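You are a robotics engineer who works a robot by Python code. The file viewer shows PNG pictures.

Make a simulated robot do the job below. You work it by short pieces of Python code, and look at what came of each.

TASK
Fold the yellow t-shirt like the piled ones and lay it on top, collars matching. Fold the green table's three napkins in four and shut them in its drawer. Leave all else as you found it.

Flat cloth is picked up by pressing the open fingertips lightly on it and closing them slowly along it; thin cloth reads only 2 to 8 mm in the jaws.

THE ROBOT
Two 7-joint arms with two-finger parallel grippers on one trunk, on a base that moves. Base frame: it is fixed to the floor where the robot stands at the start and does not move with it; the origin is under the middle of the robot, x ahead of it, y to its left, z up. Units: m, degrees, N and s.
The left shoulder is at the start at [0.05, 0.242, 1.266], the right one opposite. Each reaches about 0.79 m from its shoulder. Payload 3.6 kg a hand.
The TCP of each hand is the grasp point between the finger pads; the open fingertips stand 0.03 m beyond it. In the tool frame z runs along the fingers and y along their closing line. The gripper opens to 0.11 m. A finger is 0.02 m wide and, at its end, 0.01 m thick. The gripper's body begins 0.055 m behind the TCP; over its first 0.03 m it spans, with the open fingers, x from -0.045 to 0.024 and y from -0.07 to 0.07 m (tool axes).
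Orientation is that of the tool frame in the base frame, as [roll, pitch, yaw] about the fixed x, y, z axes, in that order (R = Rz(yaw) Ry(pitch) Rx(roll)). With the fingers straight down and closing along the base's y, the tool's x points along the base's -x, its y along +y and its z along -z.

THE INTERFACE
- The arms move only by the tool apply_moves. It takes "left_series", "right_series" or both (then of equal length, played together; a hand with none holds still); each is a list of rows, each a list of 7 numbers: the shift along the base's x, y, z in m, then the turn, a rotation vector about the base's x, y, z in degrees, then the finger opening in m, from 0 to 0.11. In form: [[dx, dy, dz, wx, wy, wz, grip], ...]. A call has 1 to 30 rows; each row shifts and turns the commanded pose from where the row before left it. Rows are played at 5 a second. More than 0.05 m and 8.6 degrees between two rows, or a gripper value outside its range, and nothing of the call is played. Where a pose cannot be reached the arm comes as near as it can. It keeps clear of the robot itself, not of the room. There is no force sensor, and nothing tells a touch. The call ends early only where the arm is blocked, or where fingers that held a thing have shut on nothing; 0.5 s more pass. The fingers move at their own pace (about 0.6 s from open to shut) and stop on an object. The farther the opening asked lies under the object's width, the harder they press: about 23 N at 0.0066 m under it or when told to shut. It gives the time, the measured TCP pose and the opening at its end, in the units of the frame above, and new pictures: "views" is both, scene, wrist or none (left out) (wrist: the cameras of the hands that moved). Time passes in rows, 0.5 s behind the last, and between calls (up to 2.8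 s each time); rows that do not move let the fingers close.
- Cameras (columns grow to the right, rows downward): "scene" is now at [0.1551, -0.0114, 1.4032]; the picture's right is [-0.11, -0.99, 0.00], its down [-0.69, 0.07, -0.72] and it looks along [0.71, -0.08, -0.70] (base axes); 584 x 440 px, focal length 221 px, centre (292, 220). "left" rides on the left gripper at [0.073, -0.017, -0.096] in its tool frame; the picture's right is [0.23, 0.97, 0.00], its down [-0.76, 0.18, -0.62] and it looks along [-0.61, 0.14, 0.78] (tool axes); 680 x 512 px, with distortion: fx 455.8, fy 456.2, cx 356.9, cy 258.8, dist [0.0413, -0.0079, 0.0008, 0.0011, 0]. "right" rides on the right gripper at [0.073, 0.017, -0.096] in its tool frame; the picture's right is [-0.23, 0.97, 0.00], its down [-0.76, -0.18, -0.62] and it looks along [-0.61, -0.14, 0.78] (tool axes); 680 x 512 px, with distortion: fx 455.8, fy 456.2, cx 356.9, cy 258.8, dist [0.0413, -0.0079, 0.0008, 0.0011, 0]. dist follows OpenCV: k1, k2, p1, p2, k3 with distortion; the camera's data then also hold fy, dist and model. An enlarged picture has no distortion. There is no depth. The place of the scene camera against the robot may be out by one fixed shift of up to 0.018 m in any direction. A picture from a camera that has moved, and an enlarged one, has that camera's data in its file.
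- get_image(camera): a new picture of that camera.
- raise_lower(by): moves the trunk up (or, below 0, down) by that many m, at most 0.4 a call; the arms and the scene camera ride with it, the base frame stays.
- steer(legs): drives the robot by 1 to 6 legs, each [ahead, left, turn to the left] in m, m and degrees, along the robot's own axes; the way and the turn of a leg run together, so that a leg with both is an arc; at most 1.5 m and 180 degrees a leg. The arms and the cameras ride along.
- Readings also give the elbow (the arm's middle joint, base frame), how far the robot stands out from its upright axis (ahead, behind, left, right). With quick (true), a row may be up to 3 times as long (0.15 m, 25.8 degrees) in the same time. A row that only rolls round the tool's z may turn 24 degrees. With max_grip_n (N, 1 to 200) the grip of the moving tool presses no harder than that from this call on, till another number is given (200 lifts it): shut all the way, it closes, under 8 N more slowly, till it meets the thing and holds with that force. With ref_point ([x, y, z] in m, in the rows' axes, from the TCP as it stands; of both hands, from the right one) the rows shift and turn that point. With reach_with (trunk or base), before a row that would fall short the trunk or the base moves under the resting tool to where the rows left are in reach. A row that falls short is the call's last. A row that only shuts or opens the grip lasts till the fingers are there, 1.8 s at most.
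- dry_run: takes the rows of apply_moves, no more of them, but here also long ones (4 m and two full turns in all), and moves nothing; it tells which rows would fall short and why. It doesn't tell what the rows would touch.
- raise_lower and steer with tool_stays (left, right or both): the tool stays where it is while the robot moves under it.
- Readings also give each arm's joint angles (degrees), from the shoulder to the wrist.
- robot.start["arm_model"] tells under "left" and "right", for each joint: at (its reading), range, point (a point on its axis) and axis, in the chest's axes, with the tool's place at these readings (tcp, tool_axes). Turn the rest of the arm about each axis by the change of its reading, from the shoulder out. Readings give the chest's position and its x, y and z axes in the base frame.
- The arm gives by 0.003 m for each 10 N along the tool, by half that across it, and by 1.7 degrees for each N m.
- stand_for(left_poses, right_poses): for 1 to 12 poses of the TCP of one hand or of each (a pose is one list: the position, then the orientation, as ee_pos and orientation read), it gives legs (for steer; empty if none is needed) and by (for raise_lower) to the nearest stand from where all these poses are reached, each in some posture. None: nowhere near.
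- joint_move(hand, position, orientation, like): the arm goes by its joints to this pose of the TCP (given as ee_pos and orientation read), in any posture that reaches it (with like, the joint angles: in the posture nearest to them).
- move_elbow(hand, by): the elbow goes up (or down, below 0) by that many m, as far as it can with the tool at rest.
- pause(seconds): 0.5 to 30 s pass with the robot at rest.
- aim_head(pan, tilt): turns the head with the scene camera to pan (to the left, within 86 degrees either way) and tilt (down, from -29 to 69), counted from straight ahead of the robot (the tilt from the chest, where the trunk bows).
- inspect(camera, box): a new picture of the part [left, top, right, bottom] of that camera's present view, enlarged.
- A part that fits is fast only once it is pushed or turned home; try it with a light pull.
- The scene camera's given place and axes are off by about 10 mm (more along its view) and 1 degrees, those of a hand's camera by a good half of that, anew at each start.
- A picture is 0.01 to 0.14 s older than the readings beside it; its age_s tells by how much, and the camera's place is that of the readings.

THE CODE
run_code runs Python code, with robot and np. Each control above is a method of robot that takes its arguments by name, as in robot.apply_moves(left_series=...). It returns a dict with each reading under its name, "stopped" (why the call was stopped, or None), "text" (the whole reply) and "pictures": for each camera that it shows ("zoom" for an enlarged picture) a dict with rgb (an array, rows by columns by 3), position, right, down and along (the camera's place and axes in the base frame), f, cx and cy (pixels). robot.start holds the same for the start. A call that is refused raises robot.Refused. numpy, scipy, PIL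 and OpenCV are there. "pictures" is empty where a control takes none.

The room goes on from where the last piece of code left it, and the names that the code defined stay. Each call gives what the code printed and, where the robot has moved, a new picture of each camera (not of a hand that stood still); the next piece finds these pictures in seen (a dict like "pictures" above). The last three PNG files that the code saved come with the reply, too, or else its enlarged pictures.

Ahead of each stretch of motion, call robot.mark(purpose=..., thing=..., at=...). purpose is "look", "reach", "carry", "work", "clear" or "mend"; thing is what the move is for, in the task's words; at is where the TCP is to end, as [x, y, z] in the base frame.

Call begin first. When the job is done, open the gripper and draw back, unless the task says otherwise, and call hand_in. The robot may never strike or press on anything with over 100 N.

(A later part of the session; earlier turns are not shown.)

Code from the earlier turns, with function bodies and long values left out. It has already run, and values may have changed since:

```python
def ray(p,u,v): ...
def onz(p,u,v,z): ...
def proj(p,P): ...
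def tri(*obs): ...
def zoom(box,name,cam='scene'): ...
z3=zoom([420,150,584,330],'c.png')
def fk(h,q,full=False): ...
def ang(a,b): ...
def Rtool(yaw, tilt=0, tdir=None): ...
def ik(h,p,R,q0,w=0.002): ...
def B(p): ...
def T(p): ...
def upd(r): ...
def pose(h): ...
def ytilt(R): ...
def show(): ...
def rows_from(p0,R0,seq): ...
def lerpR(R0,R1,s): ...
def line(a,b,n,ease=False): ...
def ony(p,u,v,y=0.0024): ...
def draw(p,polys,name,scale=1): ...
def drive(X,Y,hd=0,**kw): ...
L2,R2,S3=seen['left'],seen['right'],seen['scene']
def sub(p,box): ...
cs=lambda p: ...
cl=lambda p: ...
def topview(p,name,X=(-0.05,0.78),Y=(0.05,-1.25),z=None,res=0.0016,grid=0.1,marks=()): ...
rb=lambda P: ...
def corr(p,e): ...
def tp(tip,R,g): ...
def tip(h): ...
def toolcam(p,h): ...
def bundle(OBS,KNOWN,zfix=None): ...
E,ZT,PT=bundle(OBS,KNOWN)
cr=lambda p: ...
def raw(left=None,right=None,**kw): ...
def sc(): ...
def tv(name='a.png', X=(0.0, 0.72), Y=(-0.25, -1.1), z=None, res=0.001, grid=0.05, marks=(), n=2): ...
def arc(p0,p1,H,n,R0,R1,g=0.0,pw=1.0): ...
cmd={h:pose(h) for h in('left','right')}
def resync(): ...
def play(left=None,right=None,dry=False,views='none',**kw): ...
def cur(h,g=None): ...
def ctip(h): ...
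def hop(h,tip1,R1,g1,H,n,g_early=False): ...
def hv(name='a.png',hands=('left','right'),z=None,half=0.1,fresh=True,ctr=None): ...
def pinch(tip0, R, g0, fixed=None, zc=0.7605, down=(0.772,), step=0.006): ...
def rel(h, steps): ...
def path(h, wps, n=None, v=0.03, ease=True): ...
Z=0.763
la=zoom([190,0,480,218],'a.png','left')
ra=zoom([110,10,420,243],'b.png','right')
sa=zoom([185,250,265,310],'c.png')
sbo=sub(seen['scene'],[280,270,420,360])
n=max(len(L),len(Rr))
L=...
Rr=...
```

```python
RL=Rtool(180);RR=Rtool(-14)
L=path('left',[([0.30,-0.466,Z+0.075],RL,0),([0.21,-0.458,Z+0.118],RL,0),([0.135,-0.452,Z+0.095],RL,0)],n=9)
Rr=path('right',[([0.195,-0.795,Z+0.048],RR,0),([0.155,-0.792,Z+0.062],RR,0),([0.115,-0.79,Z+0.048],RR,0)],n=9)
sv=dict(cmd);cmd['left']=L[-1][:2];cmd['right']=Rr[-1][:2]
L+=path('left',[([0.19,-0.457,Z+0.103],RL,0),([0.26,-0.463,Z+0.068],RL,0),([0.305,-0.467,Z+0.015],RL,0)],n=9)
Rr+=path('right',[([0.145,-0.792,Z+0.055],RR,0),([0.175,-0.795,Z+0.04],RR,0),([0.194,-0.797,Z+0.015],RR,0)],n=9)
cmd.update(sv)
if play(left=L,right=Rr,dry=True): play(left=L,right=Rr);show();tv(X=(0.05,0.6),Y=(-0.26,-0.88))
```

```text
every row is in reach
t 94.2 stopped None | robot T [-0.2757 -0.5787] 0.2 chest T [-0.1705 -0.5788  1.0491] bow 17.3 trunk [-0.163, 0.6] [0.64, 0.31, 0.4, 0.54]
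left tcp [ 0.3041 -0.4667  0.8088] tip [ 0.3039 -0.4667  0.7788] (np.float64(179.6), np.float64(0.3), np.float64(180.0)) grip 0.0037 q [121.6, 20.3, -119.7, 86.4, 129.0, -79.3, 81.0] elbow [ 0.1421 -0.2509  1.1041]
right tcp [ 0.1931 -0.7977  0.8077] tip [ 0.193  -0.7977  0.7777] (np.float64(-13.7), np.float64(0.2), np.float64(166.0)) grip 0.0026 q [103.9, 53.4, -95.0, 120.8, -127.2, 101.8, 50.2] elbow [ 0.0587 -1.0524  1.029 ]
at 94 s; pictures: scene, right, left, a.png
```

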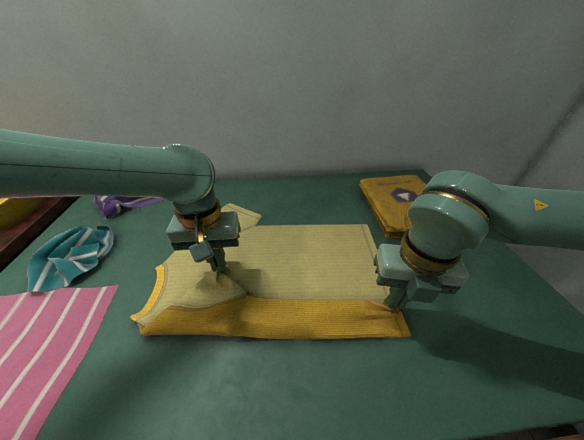

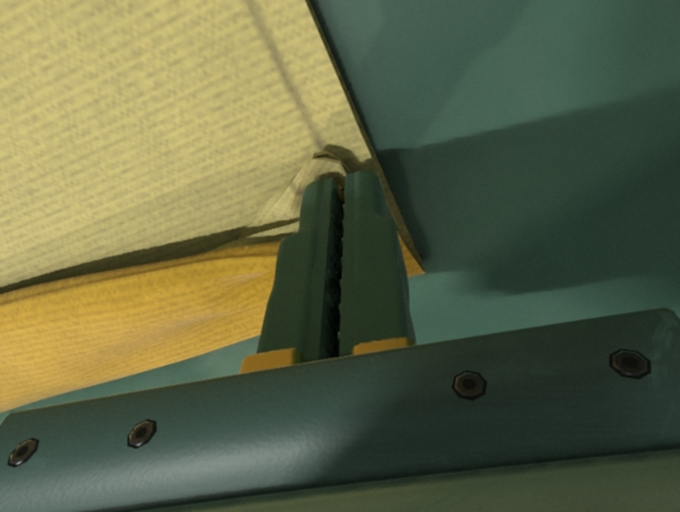

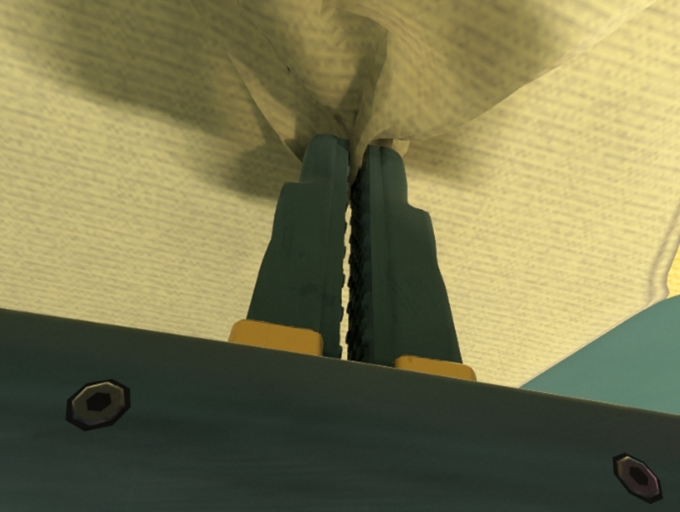

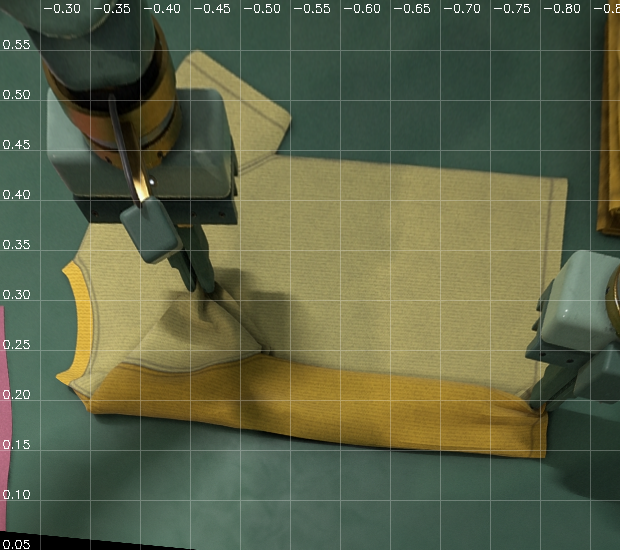

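```python
show()
L=[];Rr=[]
for z,g,dx in((0.010,0,0.003),(0.008,0.014,0.004),(0.008,0.03,0.004),(0.009,0.036,0.004),(0.02,0.036,0.006),(0.045,0.034,0.012)):
    L.append(tp([0.305+dx,-0.467,Z+z],Rtool(180),g));Rr.append(tp([0.194+dx,-0.797,Z+z+0.001],Rtool(-14),g))
robot.mark(purpose='clear',thing='yellow t-shirt, near side',at=B([0.317,-0.467,Z+0.075]).tolist())
play(left=L,right=Rr);show();tv(X=(0.05,0.6),Y=(-0.26,-0.88));zoom([310,270,430,360],'b.png');zoom([125,245,285,345],'c.png');
```

```text
t 94.2 stopped None | robot T [-0.2757 -0.5787] 0.2 chest T [-0.1705 -0.5788  1.0491] bow 17.3 trunk [-0.163, 0.6] [0.64, 0.31, 0.4, 0.54]
left tcp [ 0.3041 -0.4667  0.8088] tip [ 0.3039 -0.4667  0.7788] (np.float64(179.6), np.float64(0.3), np.float64(180.0)) grip 0.0037 q [121.6, 20.3, -119.7, 86.4, 129.0, -79.3, 81.0] elbow [ 0.1421 -0.2509  1.1041]
right tcp [ 0.1931 -0.7977  0.8077] tip [ 0.193  -0.7977  0.7777] (np.float64(-13.7), np.float64(0.2), np.float64(166.0)) grip 0.0026 q [103.9, 53.4, -95.0, 120.8, -127.2, 101.8, 50.2] elbow [ 0.0587 -1.0524  1.029 ]
t 96.6 stopped None | robot T [-0.2757 -0.5787] 0.2 chest T [-0.1704 -0.5789  1.0491] bow 17.3 trunk [-0.163, 0.6] [0.65, 0.31, 0.4, 0.53]
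left tcp [ 0.3168 -0.4669  0.8385] tip [ 0.3166 -0.4669  0.8085] (np.float64(179.6), np.float64(0.4), np.float64(180.0)) grip 0.0328 q [123.6, 19.7, -118.1, 83.0, 133.6, -84.0, 79.6] elbow [ 0.1401 -0.2549  1.116 ]
right tcp [ 0.205  -0.7974  0.8387] tip [ 0.2049 -0.7973  0.8087] (np.float64(-13.7), np.float64(0.3), np.float64(148.0)) grip 0.0356 q [107.8, 52.5, -93.4, 118.6, -124.3, 105.6, 46.7] elbow [ 0.0627 -1.0493  1.0442]
at 97 s; pictures: scene, right, left, a.png, b.png, c.png
```

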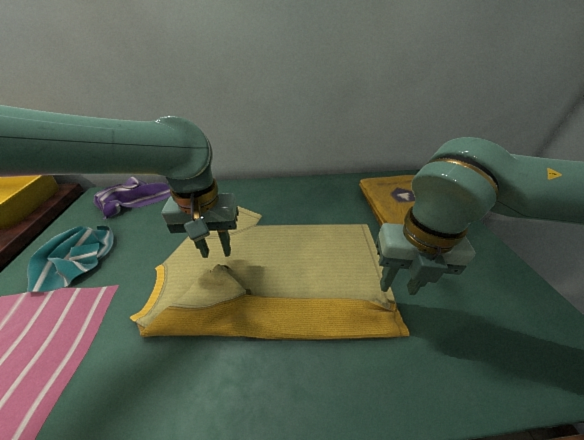

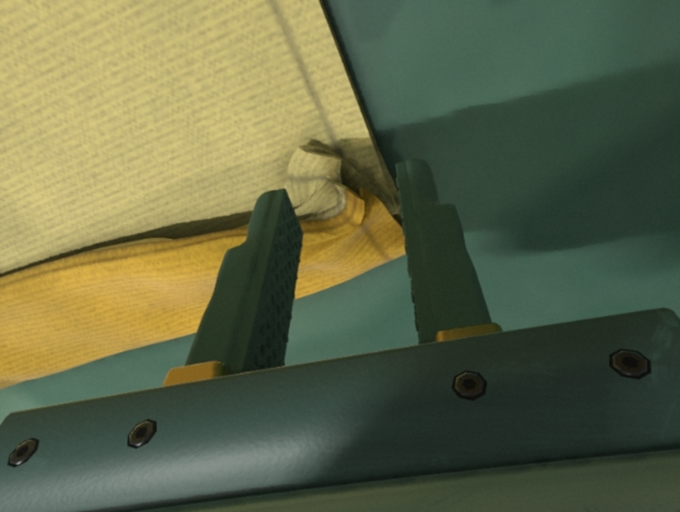

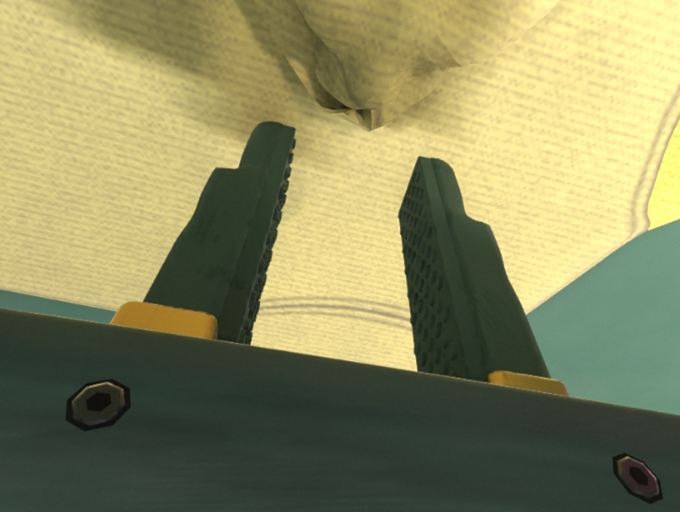

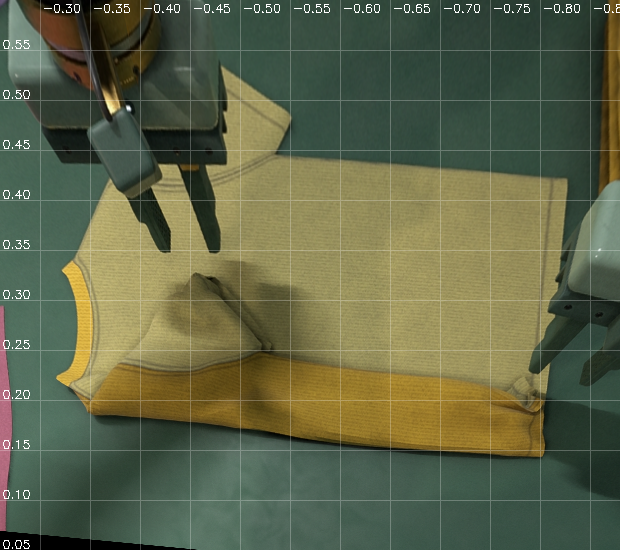

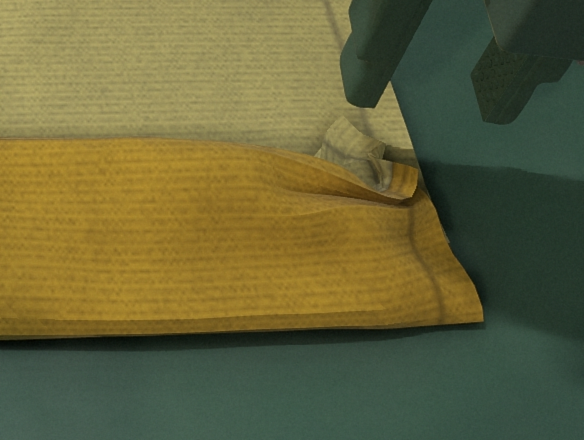

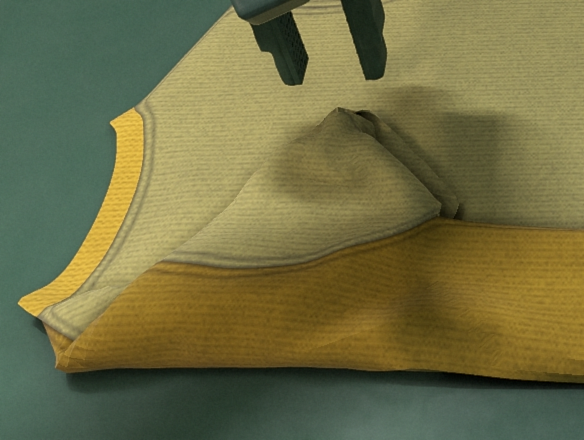

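```python
robot.mark(purpose='reach',thing='yellow t-shirt, far sleeve and hem corner',at=B([0.472,-0.458,ZT+0.03]).tolist())
drive(-0.203,-0.52,0);resync();show()
L=path('left',[([0.44,-0.435,0.812],Rtool(132),0.034),([0.472,-0.458,0.79],Rtool(85.5),0.034)],n=12,ease=False)
Rr=path('right',[([0.35,-0.775,0.81],Rtool(-54),0.03),([0.407,-0.801,0.79],Rtool(-94.5),0.028)],n=12,ease=False)
if play(left=L,right=Rr,dry=True): play(left=L,right=Rr);show();hv()
```

```text
t 98.3 stopped None | robot T [-0.204 -0.517] 0.1 chest T [-0.0958 -0.5202  1.0492] bow 17.3 trunk [-0.163, 0.6] [0.65, 0.3, 0.4, 0.53]
left tcp [ 0.3916 -0.4103  0.8377] tip [ 0.3914 -0.4103  0.8077] (np.float64(179.4), np.float64(0.5), np.float64(179.0)) grip 0.0328 q [123.6, 19.8, -118.1, 83.0, 133.6, -83.9, 79.6] elbow [ 0.2151 -0.1969  1.116 ]
right tcp [ 0.2784 -0.7406  0.8384] tip [ 0.2782 -0.7405  0.8084] (np.float64(-14.0), np.float64(0.3), np.float64(166.0)) grip 0.0356 q [107.8, 52.5, -93.4, 118.6, -124.3, 105.5, 46.7] elbow [ 0.1344 -0.9915  1.0441]
every row is in reach
t 101.3 stopped None | robot T [-0.2042 -0.5171] 0.1 chest T [-0.0971 -0.5206  1.0494] bow 17.3 trunk [-0.163, 0.6] [0.73, 0.3, 0.3, 0.5]
left tcp [ 0.4711 -0.4583  0.8205] tip [ 0.4711 -0.4585  0.7905] (np.float64(85.4), np.float64(0.3), np.float64(-95.0)) grip 0.0328 q [106.5, 3.0, -96.9, 44.1, 126.2, -101.7, -22.1] elbow [ 0.234  -0.2914  1.0358]
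right tcp [ 0.4057 -0.8009  0.8202] tip [ 0.4056 -0.8008  0.7902] (np.float64(-94.3), np.float64(0.2), np.float64(149.0)) grip 0.0297 q [100.0, 44.3, -84.7, 83.4, -130.1, 109.0, 98.1] elbow [ 0.1628 -0.9596  1.0149]
at 101 s; pictures: scene, right, left, a.png
```

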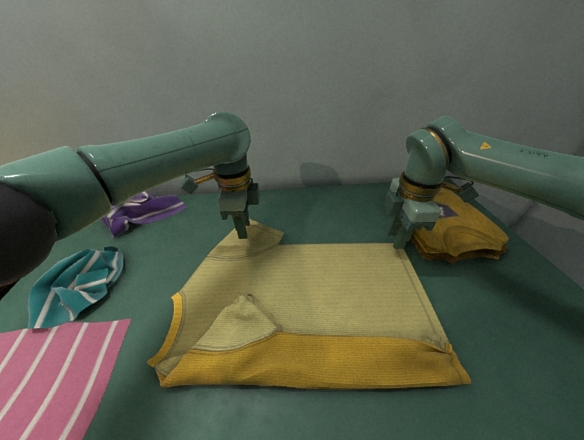

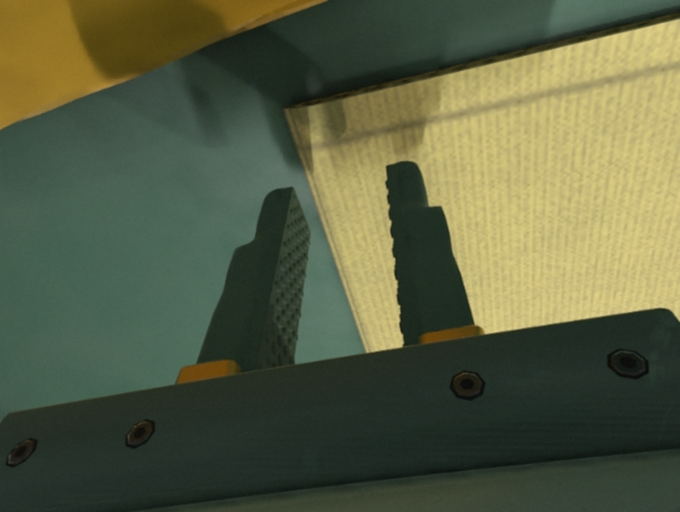

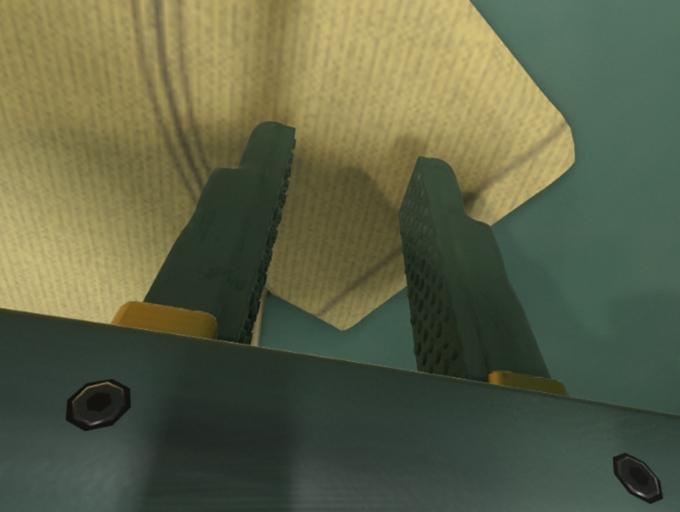

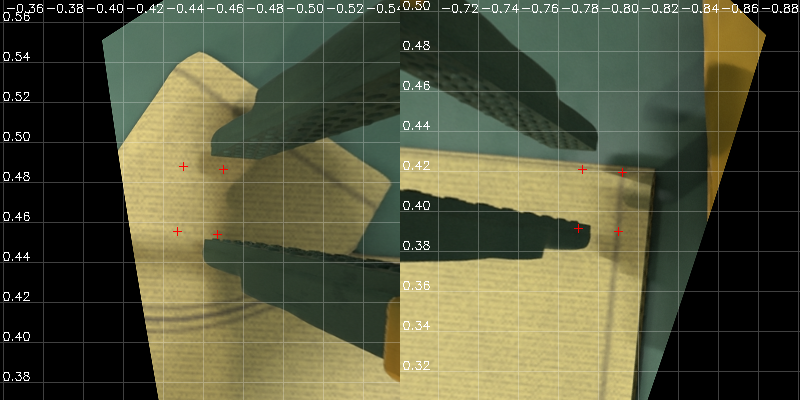

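```python
nv=np.array([0.997,-0.079])
L=pinch([0.470,-0.458],Rtool(85.5),0.034,-nv,0.7595,down=(0.773,));Rr=pinch([0.406,-0.802],Rtool(-94.5),0.029,-nv,0.7608,down=(0.773,),step=0.005)
robot.mark(purpose='work',thing='yellow t-shirt, fold the far side in',at=B([0.29,-0.445,0.806]).tolist())
print(len(L),len(Rr))
play(left=L,right=Rr);show()
```

```text
9 9
t 103.6 stopped None | robot T [-0.2042 -0.5171] 0.1 chest T [-0.0978 -0.5202  1.0492] bow 17.2 trunk [-0.163, 0.6] [0.72, 0.3, 0.32, 0.51]
left tcp [ 0.454  -0.4573  0.7927] tip [ 0.4542 -0.4575  0.7627] (np.float64(85.6), np.float64(0.4), np.float64(-49.0)) grip 0.0037 q [104.2, 6.6, -97.6, 52.5, 122.3, -97.7, -18.7] elbow [ 0.2339 -0.2716  1.0229]
right tcp [ 0.3933 -0.8004  0.7944] tip [ 0.3935 -0.8006  0.7644] (np.float64(-94.7), np.float64(0.5), np.float64(-42.0)) grip 0.0031 q [96.2, 45.9, -84.2, 87.0, -131.5, 105.8, 102.1] elbow [ 0.155  -0.9658  1.0012]
at 104 s; pictures: scene, right, left
```

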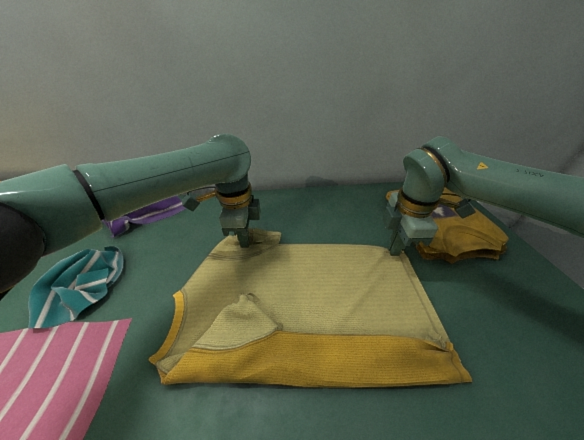

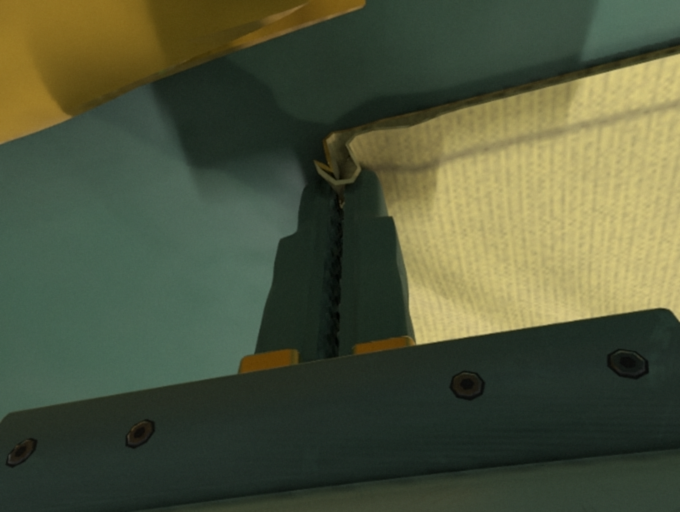

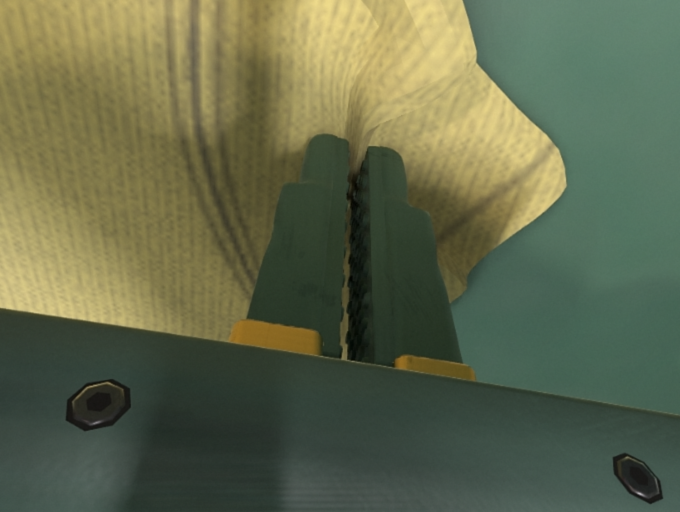

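```python
pl=np.array([0.291,-0.444,0.789]);pr=np.array([0.291,-0.7925,0.776])
sq=dict(left=arc(ctip('left'),pl,0.058,14,Rtool(85.5),Rtool(85.5,10,-4.5)),right=arc(ctip('right'),pr,0.043,14,Rtool(-94.5),Rtool(-94.5,18,-4.5)))
if play(**sq,dry=True): play(**sq);show();tv(X=(0.08,0.55),Y=(-0.26,-0.88))
```

```text
every row is in reach
t 107.1 stopped None | robot T [-0.2042 -0.5171] 0.1 chest T [-0.097  -0.5203  1.049 ] bow 17.3 trunk [-0.163, 0.6] [0.54, 0.3, 0.42, 0.58]
left tcp [ 0.285  -0.4434  0.819 ] tip [ 0.2899 -0.4439  0.7894] (np.float64(85.7), np.float64(9.6), np.float64(-6.0)) grip 0.0035 q [114.9, 27.1, -105.4, 115.4, 107.6, -89.5, 21.8] elbow [ 0.2106 -0.1619  1.074 ]
right tcp [ 0.2812 -0.7919  0.8051] tip [ 0.2904 -0.7927  0.7765] (np.float64(-94.3), np.float64(17.8), np.float64(-5.0)) grip 0.0031 q [90.6, 65.4, -83.2, 129.9, -147.5, 98.3, 130.1] elbow [ 0.0724 -1.0341  1.002 ]
at 107 s; pictures: scene, right, left, a.png
```

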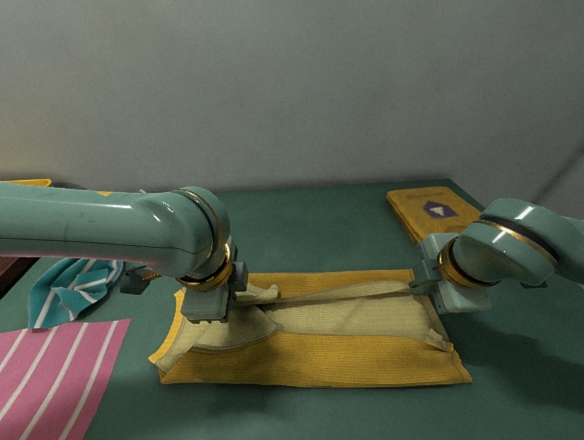

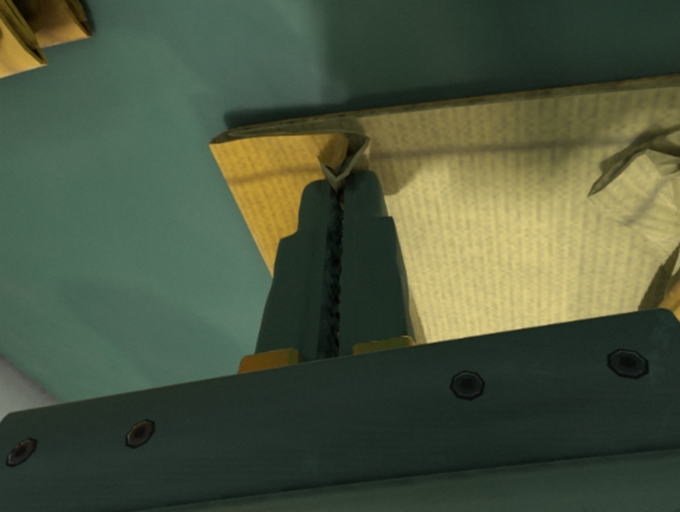

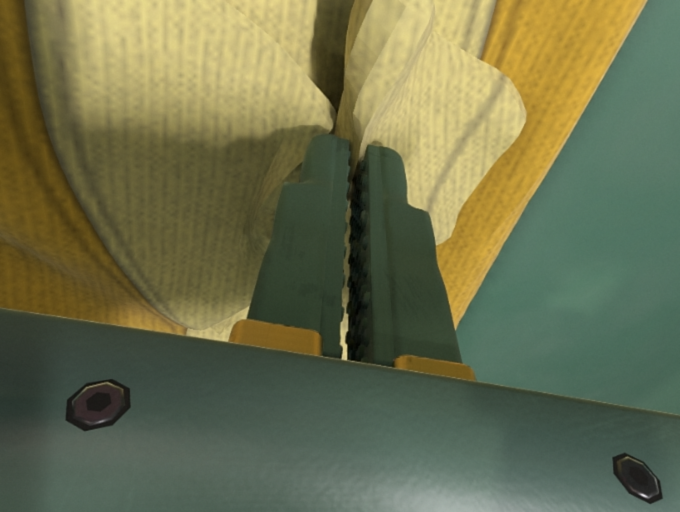

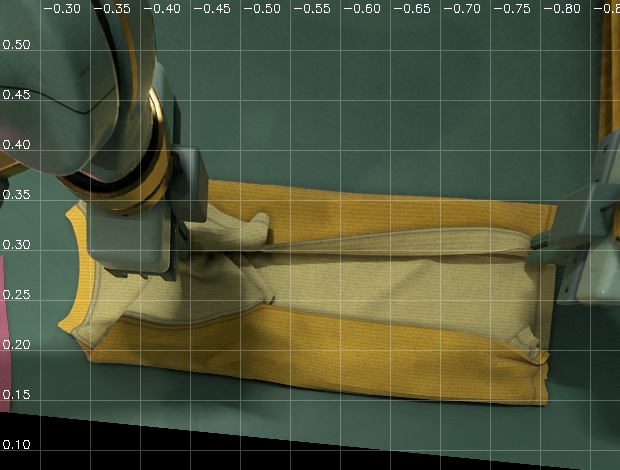

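```python
Rr=lambda s:Rtool(-94.5,18*s,-4.5);Rl=lambda s:Rtool(85.5,10*s,-4.5)
m=lambda d,dz,R,g:(-d*nv[0],-d*nv[1],dz,R,g)
sq=dict(right=rel('right',[m(0.002,0,None,0.014),m(0.008,0,Rr(.8),0.022),m(0.018,-0.001,Rr(.5),0.022),m(0.03,-0.002,Rr(.2),0.022),m(0.04,-0.001,Rr(0),0.022),m(0.046,0.01,None,0.022),m(0.048,0.04,None,0.026)]),
 left=rel('left',[m(0.0,-0.002,None,0.014),m(0.004,-0.002,Rl(.8),0.024),m(0.009,0.0,Rl(.5),0.026),m(0.014,0.003,Rl(.2),0.026),m(0.018,0.008,Rl(0),0.026),m(0.02,0.02,None,0.026),m(0.02,0.04,None,0.028)]))
robot.mark(purpose='clear',thing='yellow t-shirt, far side',at=B([0.271,-0.442,0.859]).tolist())
play(**sq);show();tv(X=(0.08,0.55),Y=(-0.26,-0.88));zoom([135,255,315,395],'b.png');
```

```text
t 109.0 stopped None | robot T [-0.2042 -0.5171] 0.1 chest T [-0.0969 -0.5202  1.0489] bow 17.3 trunk [-0.163, 0.6] [0.53, 0.3, 0.42, 0.57]
left tcp [ 0.2702 -0.4425  0.8598] tip [ 0.2702 -0.4426  0.8298] (np.float64(85.7), np.float64(0.1), np.float64(-94.0)) grip 0.0266 q [120.1, 26.7, -103.3, 112.0, 126.3, -94.3, 17.2] elbow [ 0.2068 -0.1643  1.1022]
right tcp [ 0.2424 -0.7893  0.8461] tip [ 0.2424 -0.7894  0.8161] (np.float64(-94.3), np.float64(0.2), np.float64(-94.0)) grip 0.026 q [98.0, 64.0, -80.6, 126.8, -130.5, 114.4, 118.9] elbow [ 0.0828 -1.0295  1.0219]
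at 109 s; pictures: scene, right, left, a.png, b.png
```

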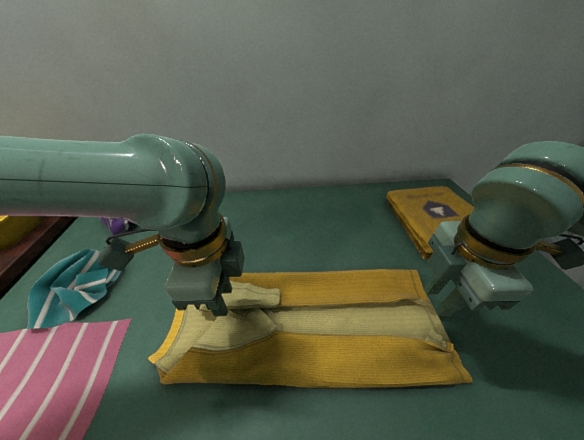

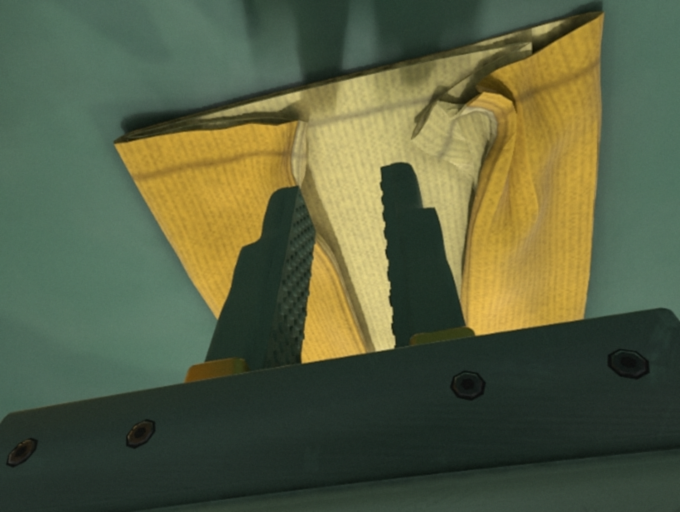

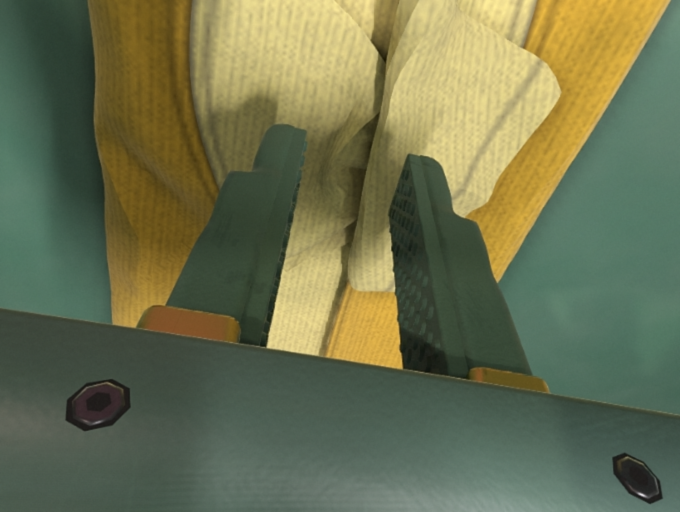

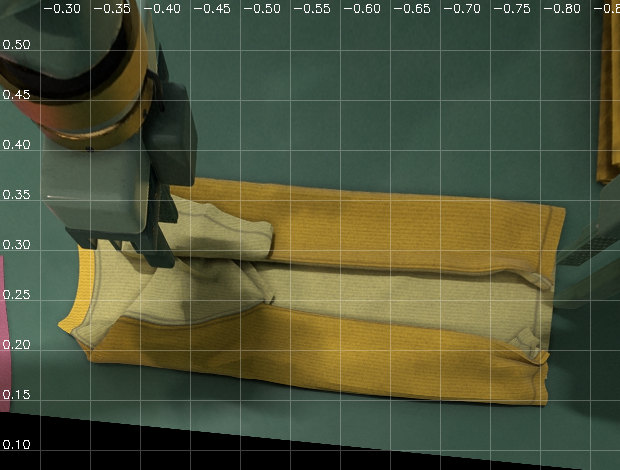

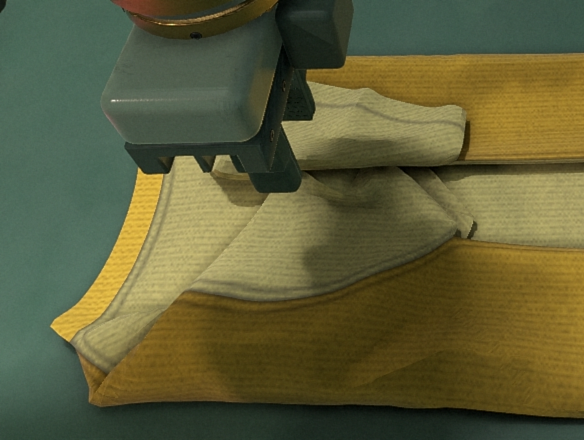

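```python
av=np.array([-0.079,-0.997,0]);nv3=np.array([0.997,-0.079,0])
def sn(s,n,z): return s*av+n*nv3+[0,0,z]
print(sn(0.342,0.232,0),sn(0.342,0.376,0))
for tl in (0,8):
    RL=Rtool(175.5,tl,-4.5);RR=Rtool(-4.5,tl,-4.5)
    L=path('left',[([0.23,-0.39,0.825],Rtool(130),0.035),(sn(0.342,0.232,0.80),RL,0.042)],n=14,ease=False)
    Rr=path('right',[([0.33,-0.62,0.835],Rtool(-55),0.035),(sn(0.342,0.378,0.80),RR,0.042)],n=14,ease=False)
    ex=[(0.342,0.763),(0.362,0.763),(0.42,0.83),(0.5,0.855),(0.6,0.84),(0.68,0.81),(0.73,0.785),(0.78,0.785),(0.80,0.763)]
    play(left=L+[tp(sn(s,0.232,z),RL,0.04) for s,z in ex],right=Rr+[tp(sn(s,0.378,z),RR,0.04) for s,z in ex],dry=True)
```

```text
[ 0.2043 -0.3593  0.    ] [ 0.3479 -0.3707  0.    ]
long rows left_series (np.float64(0.10113110302968124), np.float64(6.428571428571438))
long rows right_series (np.float64(0.10113110302968115), np.float64(6.5555507304648755))
left hand would fall short: row 21, 22, 23 (row 21: joint 2 at its end (1 is at the shoulder); short by 0.03 m and 0.0 degrees; no clear posture reaches the last pose from here; it does with the base 0.0 m ahead and -0.1 to the left; with reach_with the robot looks for a place from which the rows are in reach)
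long rows left_series (np.float64(0.10113110302968124), np.float64(6.475794802870022))
long rows right_series (np.float64(0.10113110302968115), np.float64(6.5555507304648755))
left hand would fall short: row 21, 22, 23 (row 21: joint 2 at its end (1 is at the shoulder); short by 0.032 m and 0.0 degrees; no clear posture reaches the last pose from here; it does with the base 0.0 m ahead and -0.1 to the left; with reach_with the robot looks for a place from which the rows are in reach)
at 109 s; pictures: scene
```

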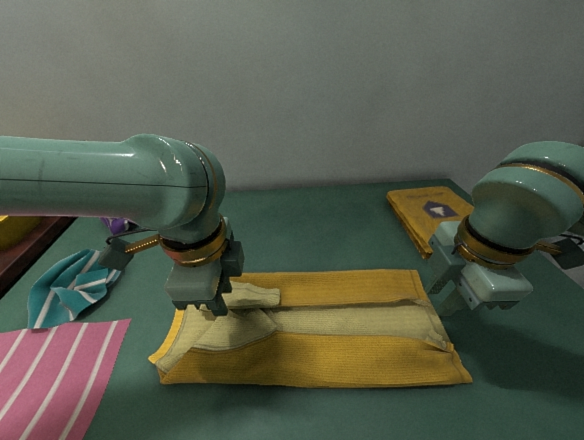

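```python
RL=Rtool(175.5);RR=Rtool(-4.5)
L=path('left',[([0.23,-0.39,0.825],Rtool(130),0.035),(sn(0.342,0.232,0.797),RL,0.042)],n=13,ease=False)
Rr=path('right',[([0.34,-0.62,0.835],Rtool(-55),0.035),(sn(0.342,0.378,0.797),RR,0.042)],n=13,ease=False)
robot.mark(purpose='reach',thing='yellow t-shirt, shoulders',at=B(sn(0.342,0.232,0.795)).tolist())
if play(left=L,right=Rr,dry=True): play(left=L,right=Rr);show();hv(z=0.767)
```

```text
every row is in reach
t 112.2 stopped None | robot T [-0.2043 -0.5172] 0.1 chest T [-0.0969 -0.5202  1.0492] bow 17.3 trunk [-0.163, 0.6] [0.65, 0.3, 0.5, 0.31]
left tcp [ 0.2032 -0.3599  0.8272] tip [ 0.2032 -0.3598  0.7972] (np.float64(175.4), np.float64(0.1), np.float64(85.0)) grip 0.0416 q [132.2, 39.3, -123.1, 133.0, 115.0, -77.0, 104.4] elbow [ 0.1607 -0.1002  1.1378]
right tcp [ 0.3493 -0.3714  0.8273] tip [ 0.3493 -0.3714  0.7973] (np.float64(-4.4), np.float64(0.1), np.float64(-4.0)) grip 0.0431 q [106.6, -21.7, -95.7, 43.6, -119.0, 103.5, 37.1] elbow [ 0.2011 -0.6198  1.037 ]
at 112 s; pictures: scene, right, left, a.png
```

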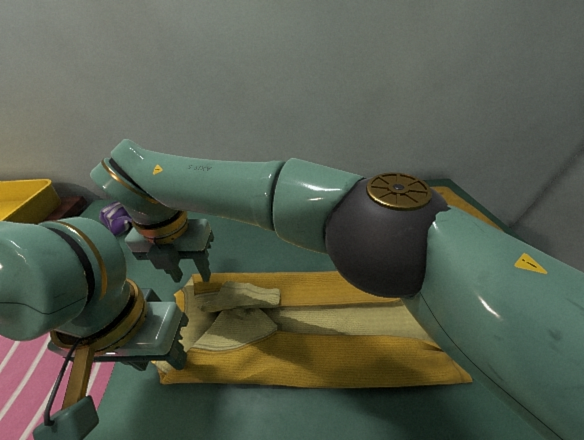

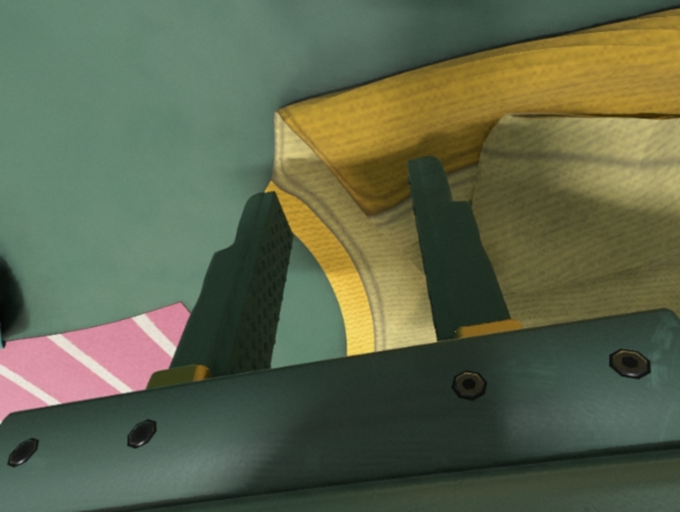

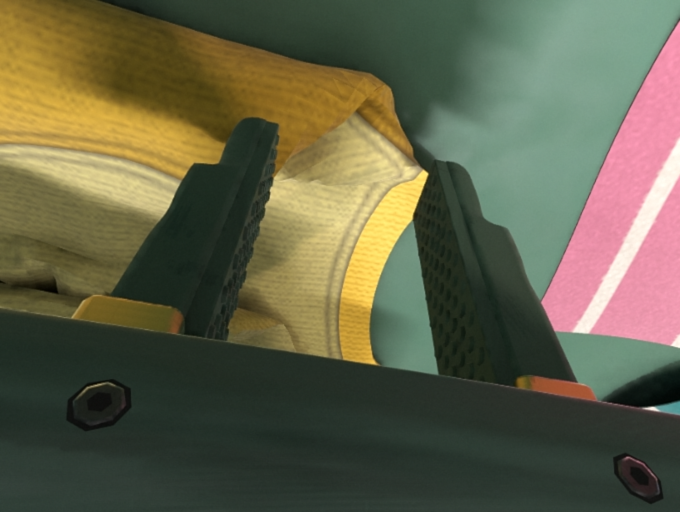

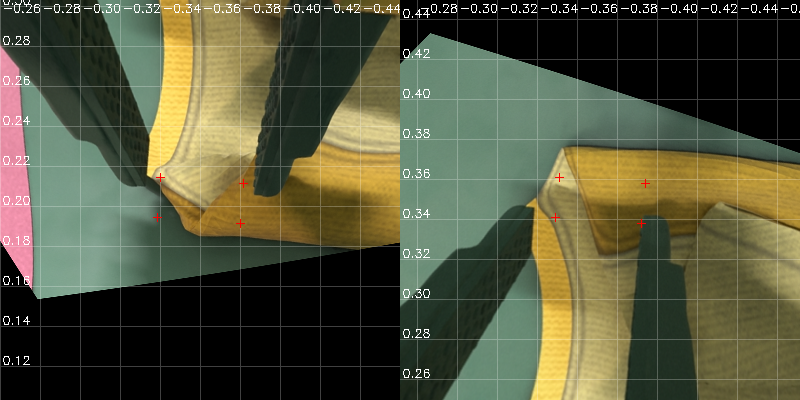

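```python
RL=Rtool(175.5,3,-94.5);RR=Rtool(-4.5,3,-94.5)
L=pinch([0.205,-0.363],RL,0.042,av[:2],0.7598,down=(0.783,0.771));Rr=pinch([0.354,-0.368],RR,0.042,av[:2],0.7612,down=(0.783,0.771))
robot.mark(purpose='work',thing='yellow t-shirt, fold in half',at=B(sn(0.73,0.232,0.815)).tolist())
if play(left=L,right=Rr,dry=True): play(left=L,right=Rr);show()
```

```text
right hand would fall short: row 1 (row 1: joint 2 at its end (1 is at the shoulder); short by 0.009 m and 2.0 degrees; another posture of the arm reaches the last pose; with reach_with the robot looks for a place from which the rows are in reach)
at 112 s; pictures: scene
```

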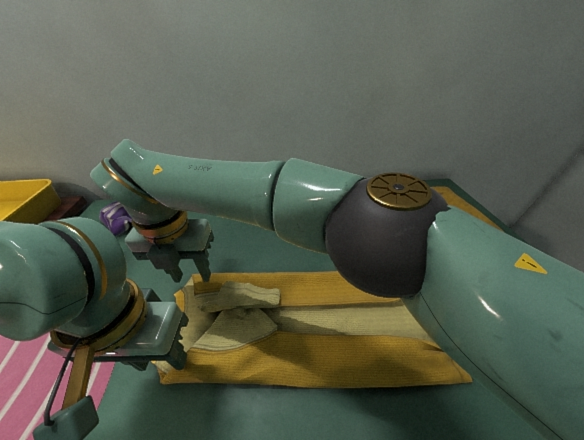

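```python
def Rt2(yaw,t1,d1,t2=0,d2=0):
    return Rtool(0,t2,d2)@Rtool(0).T@Rtool(yaw,t1,d1)
for tx in (0,4):
    RL=Rt2(175.5,3,-94.5,tx,-4.5);RR=Rt2(-4.5,3,-94.5,tx,-4.5)
    L=pinch([0.205,-0.363],RL,0.042,av[:2],0.7598,down=(0.783,0.771));Rr=pinch([0.354,-0.368],RR,0.042,av[:2],0.7612,down=(0.783,0.771))
    for S,h in((L,'left'),(Rr,'right')):
        for i,s in((0,0.35),(1,0.7)):
            t=S[i][0]+0.03*S[i][1][:,2];S[i]=tp(t,lerpR(cmd[h][1],S[i][1],s),S[i][2])
    ok=play(left=L,right=Rr,dry=True)
    if ok: break
print(tx,ok)
if ok: play(left=L,right=Rr);show()
```

```text
right hand would fall short: row 1, 2, 3 (row 1: joint 2 at its end (1 is at the shoulder); short by 0.004 m and 0.0 degrees; another posture of the arm reaches the last pose; with reach_with the robot looks for a place from which the rows are in reach)
right hand would fall short: row 2 (row 2: joint 2 at its end (1 is at the shoulder); short by 0.008 m and 1.0 degrees; another posture of the arm reaches the last pose; with reach_with the robot looks for a place from which the rows are in reach)
4 False
at 112 s; pictures: scene
```

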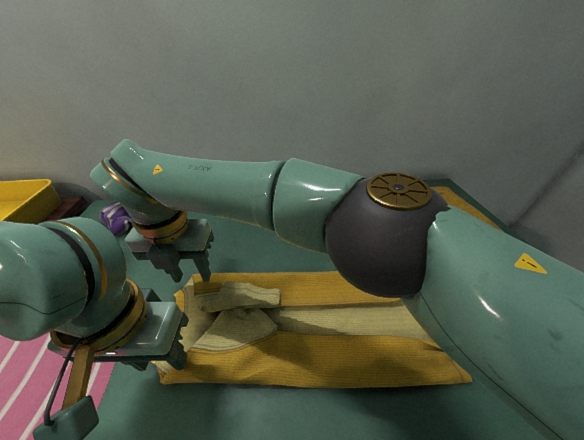

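```python
drive(-0.204,-0.488,0,tool_stays='both');resync();show()
RL=Rtool(175.5,3,-94.5);RR=Rtool(-4.5,3,-94.5)
L=pinch([0.205,-0.363],RL,0.042,av[:2],0.7598,down=(0.783,0.771));Rr=pinch([0.354,-0.368],RR,0.042,av[:2],0.7612,down=(0.783,0.771))
if play(left=L,right=Rr,dry=True): play(left=L,right=Rr);show()
```

```text
t 113.8 stopped None | robot T [-0.2022 -0.4905] -0.2 chest T [-0.0966 -0.4917  1.0493] bow 17.3 trunk [-0.163, 0.6] [0.65, 0.3, 0.47, 0.31]
left tcp [ 0.2038 -0.3595  0.8278] tip [ 0.2038 -0.3594  0.7978] (np.float64(175.2), np.float64(0.1), np.float64(85.0)) grip 0.0416 q [131.4, 33.5, -121.3, 131.0, 115.8, -75.8, 107.5] elbow [ 0.1783 -0.0993  1.142 ]
right tcp [ 0.3488 -0.3711  0.8274] tip [ 0.349  -0.3711  0.7974] (np.float64(-4.5), np.float64(0.2), np.float64(22.0)) grip 0.0431 q [107.0, -14.2, -95.4, 54.9, -119.5, 103.0, 41.3] elbow [ 0.2174 -0.6289  1.0389]
every row is in reach
t 116.7 stopped None | robot T [-0.2022 -0.4905] -0.2 chest T [-0.0976 -0.4914  1.0497] bow 17.2 trunk [-0.163, 0.6] [0.65, 0.3, 0.45, 0.31]
left tcp [ 0.2035 -0.3797  0.794 ] tip [ 0.2035 -0.3812  0.764 ] (np.float64(175.5), np.float64(2.9), np.float64(-91.0)) grip 0.004 q [124.7, 30.9, -121.4, 128.8, 107.7, -71.3, 109.7] elbow [ 0.195  -0.1117  1.1129]
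right tcp [ 0.3511 -0.3837  0.7954] tip [ 0.3511 -0.3852  0.7654] (np.float64(-4.3), np.float64(2.8), np.float64(-90.0)) grip 0.0033 q [104.3, -14.6, -98.7, 52.9, -120.2, 102.0, 40.3] elbow [ 0.2159 -0.6265  1.0241]
at 117 s; pictures: scene, right, left
```

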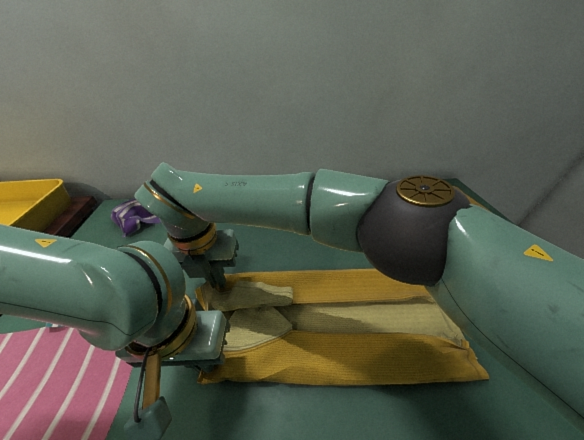

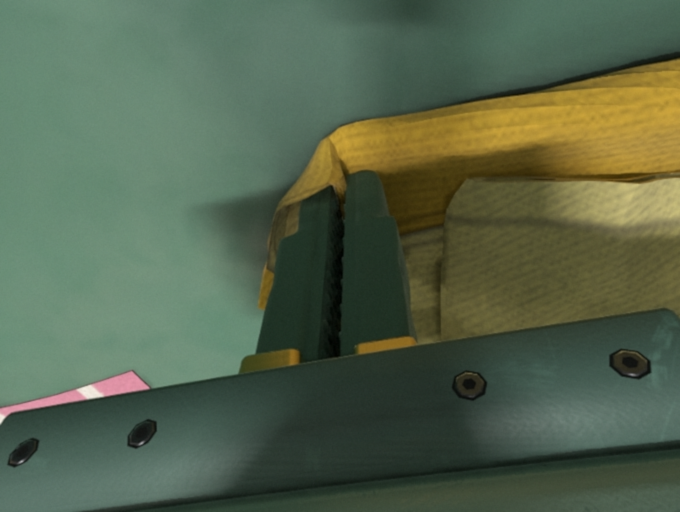

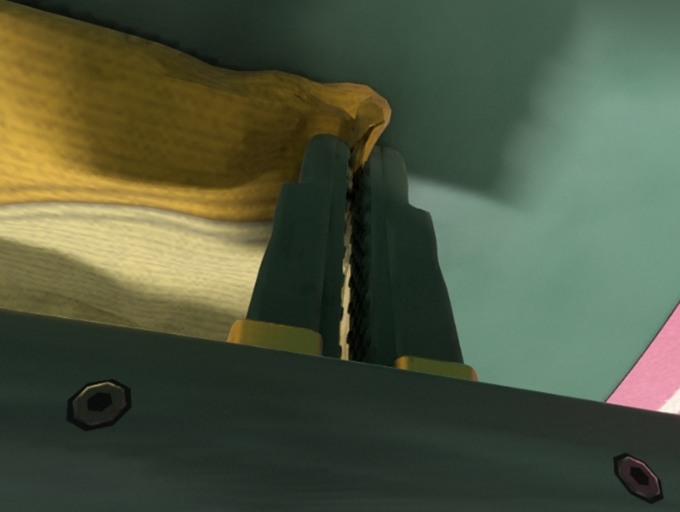

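```python
RL=Rtool(175.5);RR=Rtool(-4.5)
L=path('left',[(sn(0.385,0.233,Z+0.045),RL,0),(sn(0.45,0.233,Z+0.088),RL,0),(sn(0.545,0.233,Z+0.105),RL,0)],n=10)
Rr=path('right',[(sn(0.378,0.380,Z+0.045),RR,0),(sn(0.444,0.380,Z+0.088),RR,0),(sn(0.540,0.380,Z+0.105),RR,0)],n=10)
if play(left=L,right=Rr,dry=True): play(left=L,right=Rr);show()
```

```text
every row is in reach
t 119.1 stopped None | robot T [-0.2022 -0.4905] -0.2 chest T [-0.0964 -0.4913  1.0493] bow 17.3 trunk [-0.163, 0.6] [0.64, 0.3, 0.3, 0.4]
left tcp [ 0.189  -0.5618  0.8984] tip [ 0.1892 -0.5617  0.8684] (np.float64(175.6), np.float64(0.3), np.float64(41.0)) grip 0.0037 q [137.0, -2.4, -107.1, 104.9, 138.6, -79.2, 115.4] elbow [ 0.1961 -0.2912  1.1898]
right tcp [ 0.3355 -0.5683  0.8981] tip [ 0.3355 -0.5683  0.8681] (np.float64(-4.7), np.float64(0.1), np.float64(130.0)) grip 0.0031 q [116.8, 23.6, -94.3, 95.3, -115.6, 107.7, 41.6] elbow [ 0.2147 -0.8323  1.0911]
at 119 s; pictures: scene, right, left
```

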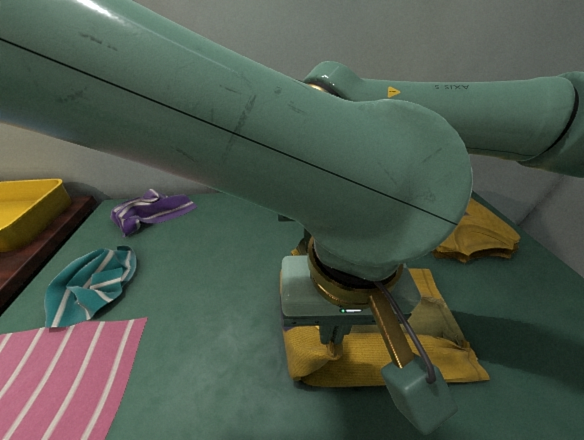

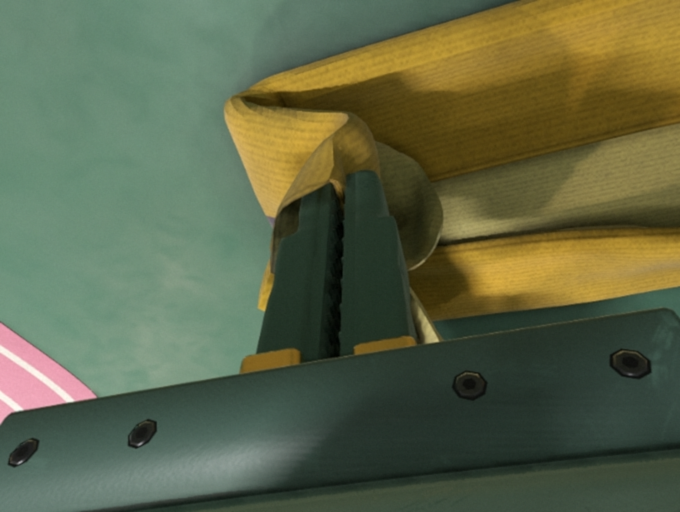

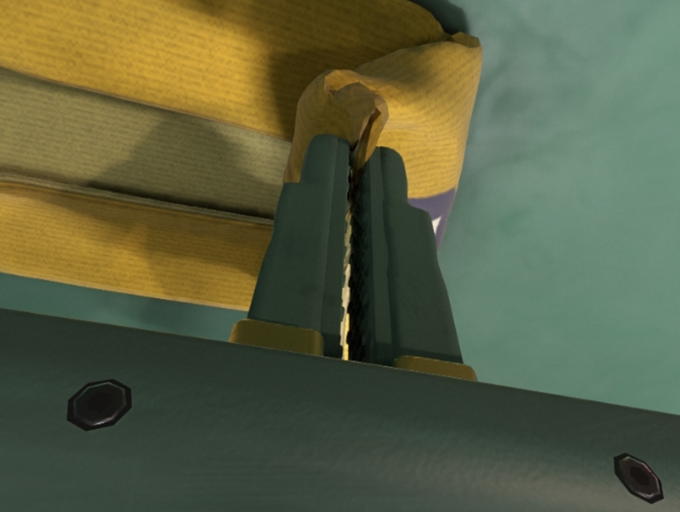

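```python
X,e=tri((cs(z3),457,60),(cs(S3),560,313));print('tub corner',T(X),e)
drive(-0.215,-0.60,-12,tool_stays='both');resync();show()
RL=Rtool(175.5,8,85.5);RR=Rtool(-4.5,8,85.5)
L=path('left',[(sn(0.62,0.233,Z+0.085),Rtool(175.5,3,85.5),0),(sn(0.69,0.233,Z+0.052),Rtool(175.5,6,85.5),0),(sn(0.728,0.233,Z+0.024),RL,0)],n=9)
Rr=path('right',[(sn(0.62,0.379,Z+0.085),Rtool(-4.5,3,85.5),0),(sn(0.695,0.379,Z+0.052),Rtool(-4.5,6,85.5),0),(sn(0.735,0.379,Z+0.024),RR,0)],n=9)
if play(left=L,right=Rr,dry=True): play(left=L,right=Rr);show()
```

```text
tub corner [-0.0008 -1.2176  0.8603] [0.0018, 0.0018]
t 122.2 stopped None | robot T [-0.2193 -0.6   ] -11.9 chest T [-0.1106 -0.6227  1.049 ] bow 17.3 trunk [-0.162, 0.601] [0.63, 0.32, 0.46, 0.31]
left tcp [ 0.1902 -0.5614  0.8976] tip [ 0.1902 -0.5613  0.8676] (np.float64(175.3), np.float64(0.2), np.float64(59.0)) grip 0.0037 q [143.5, 32.7, -117.4, 133.3, 131.4, -78.4, 118.6] elbow [ 0.2128 -0.2944  1.196 ]
right tcp [ 0.3365 -0.568   0.898 ] tip [ 0.3366 -0.568   0.868 ] (np.float64(-4.6), np.float64(0.2), np.float64(-31.0)) grip 0.0031 q [116.8, -18.5, -95.4, 52.5, -112.4, 107.9, 28.6] elbow [ 0.1603 -0.7985  1.088 ]
every row is in reach
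t 124.5 stopped None | robot T [-0.2193 -0.6   ] -11.9 chest T [-0.1108 -0.6231  1.049 ] bow 17.3 trunk [-0.162, 0.601] [0.66, 0.32, 0.3, 0.39]
left tcp [ 0.1741 -0.7483  0.8171] tip [ 0.1745 -0.7441  0.7874] (np.float64(175.4), np.float64(8.1), np.float64(85.0)) grip 0.0037 q [129.7, -9.9, -117.1, 97.0, 135.7, -78.6, 124.0] elbow [ 0.2197 -0.5265  1.1472]
right tcp [ 0.3186 -0.7672  0.8163] tip [ 0.3189 -0.7631  0.7866] (np.float64(-4.6), np.float64(7.9), np.float64(85.0)) grip 0.0031 q [105.9, 22.2, -95.1, 90.0, -114.9, 92.6, 32.4] elbow [ 0.1318 -1.0146  1.034 ]
at 124 s; pictures: scene, right, left
```

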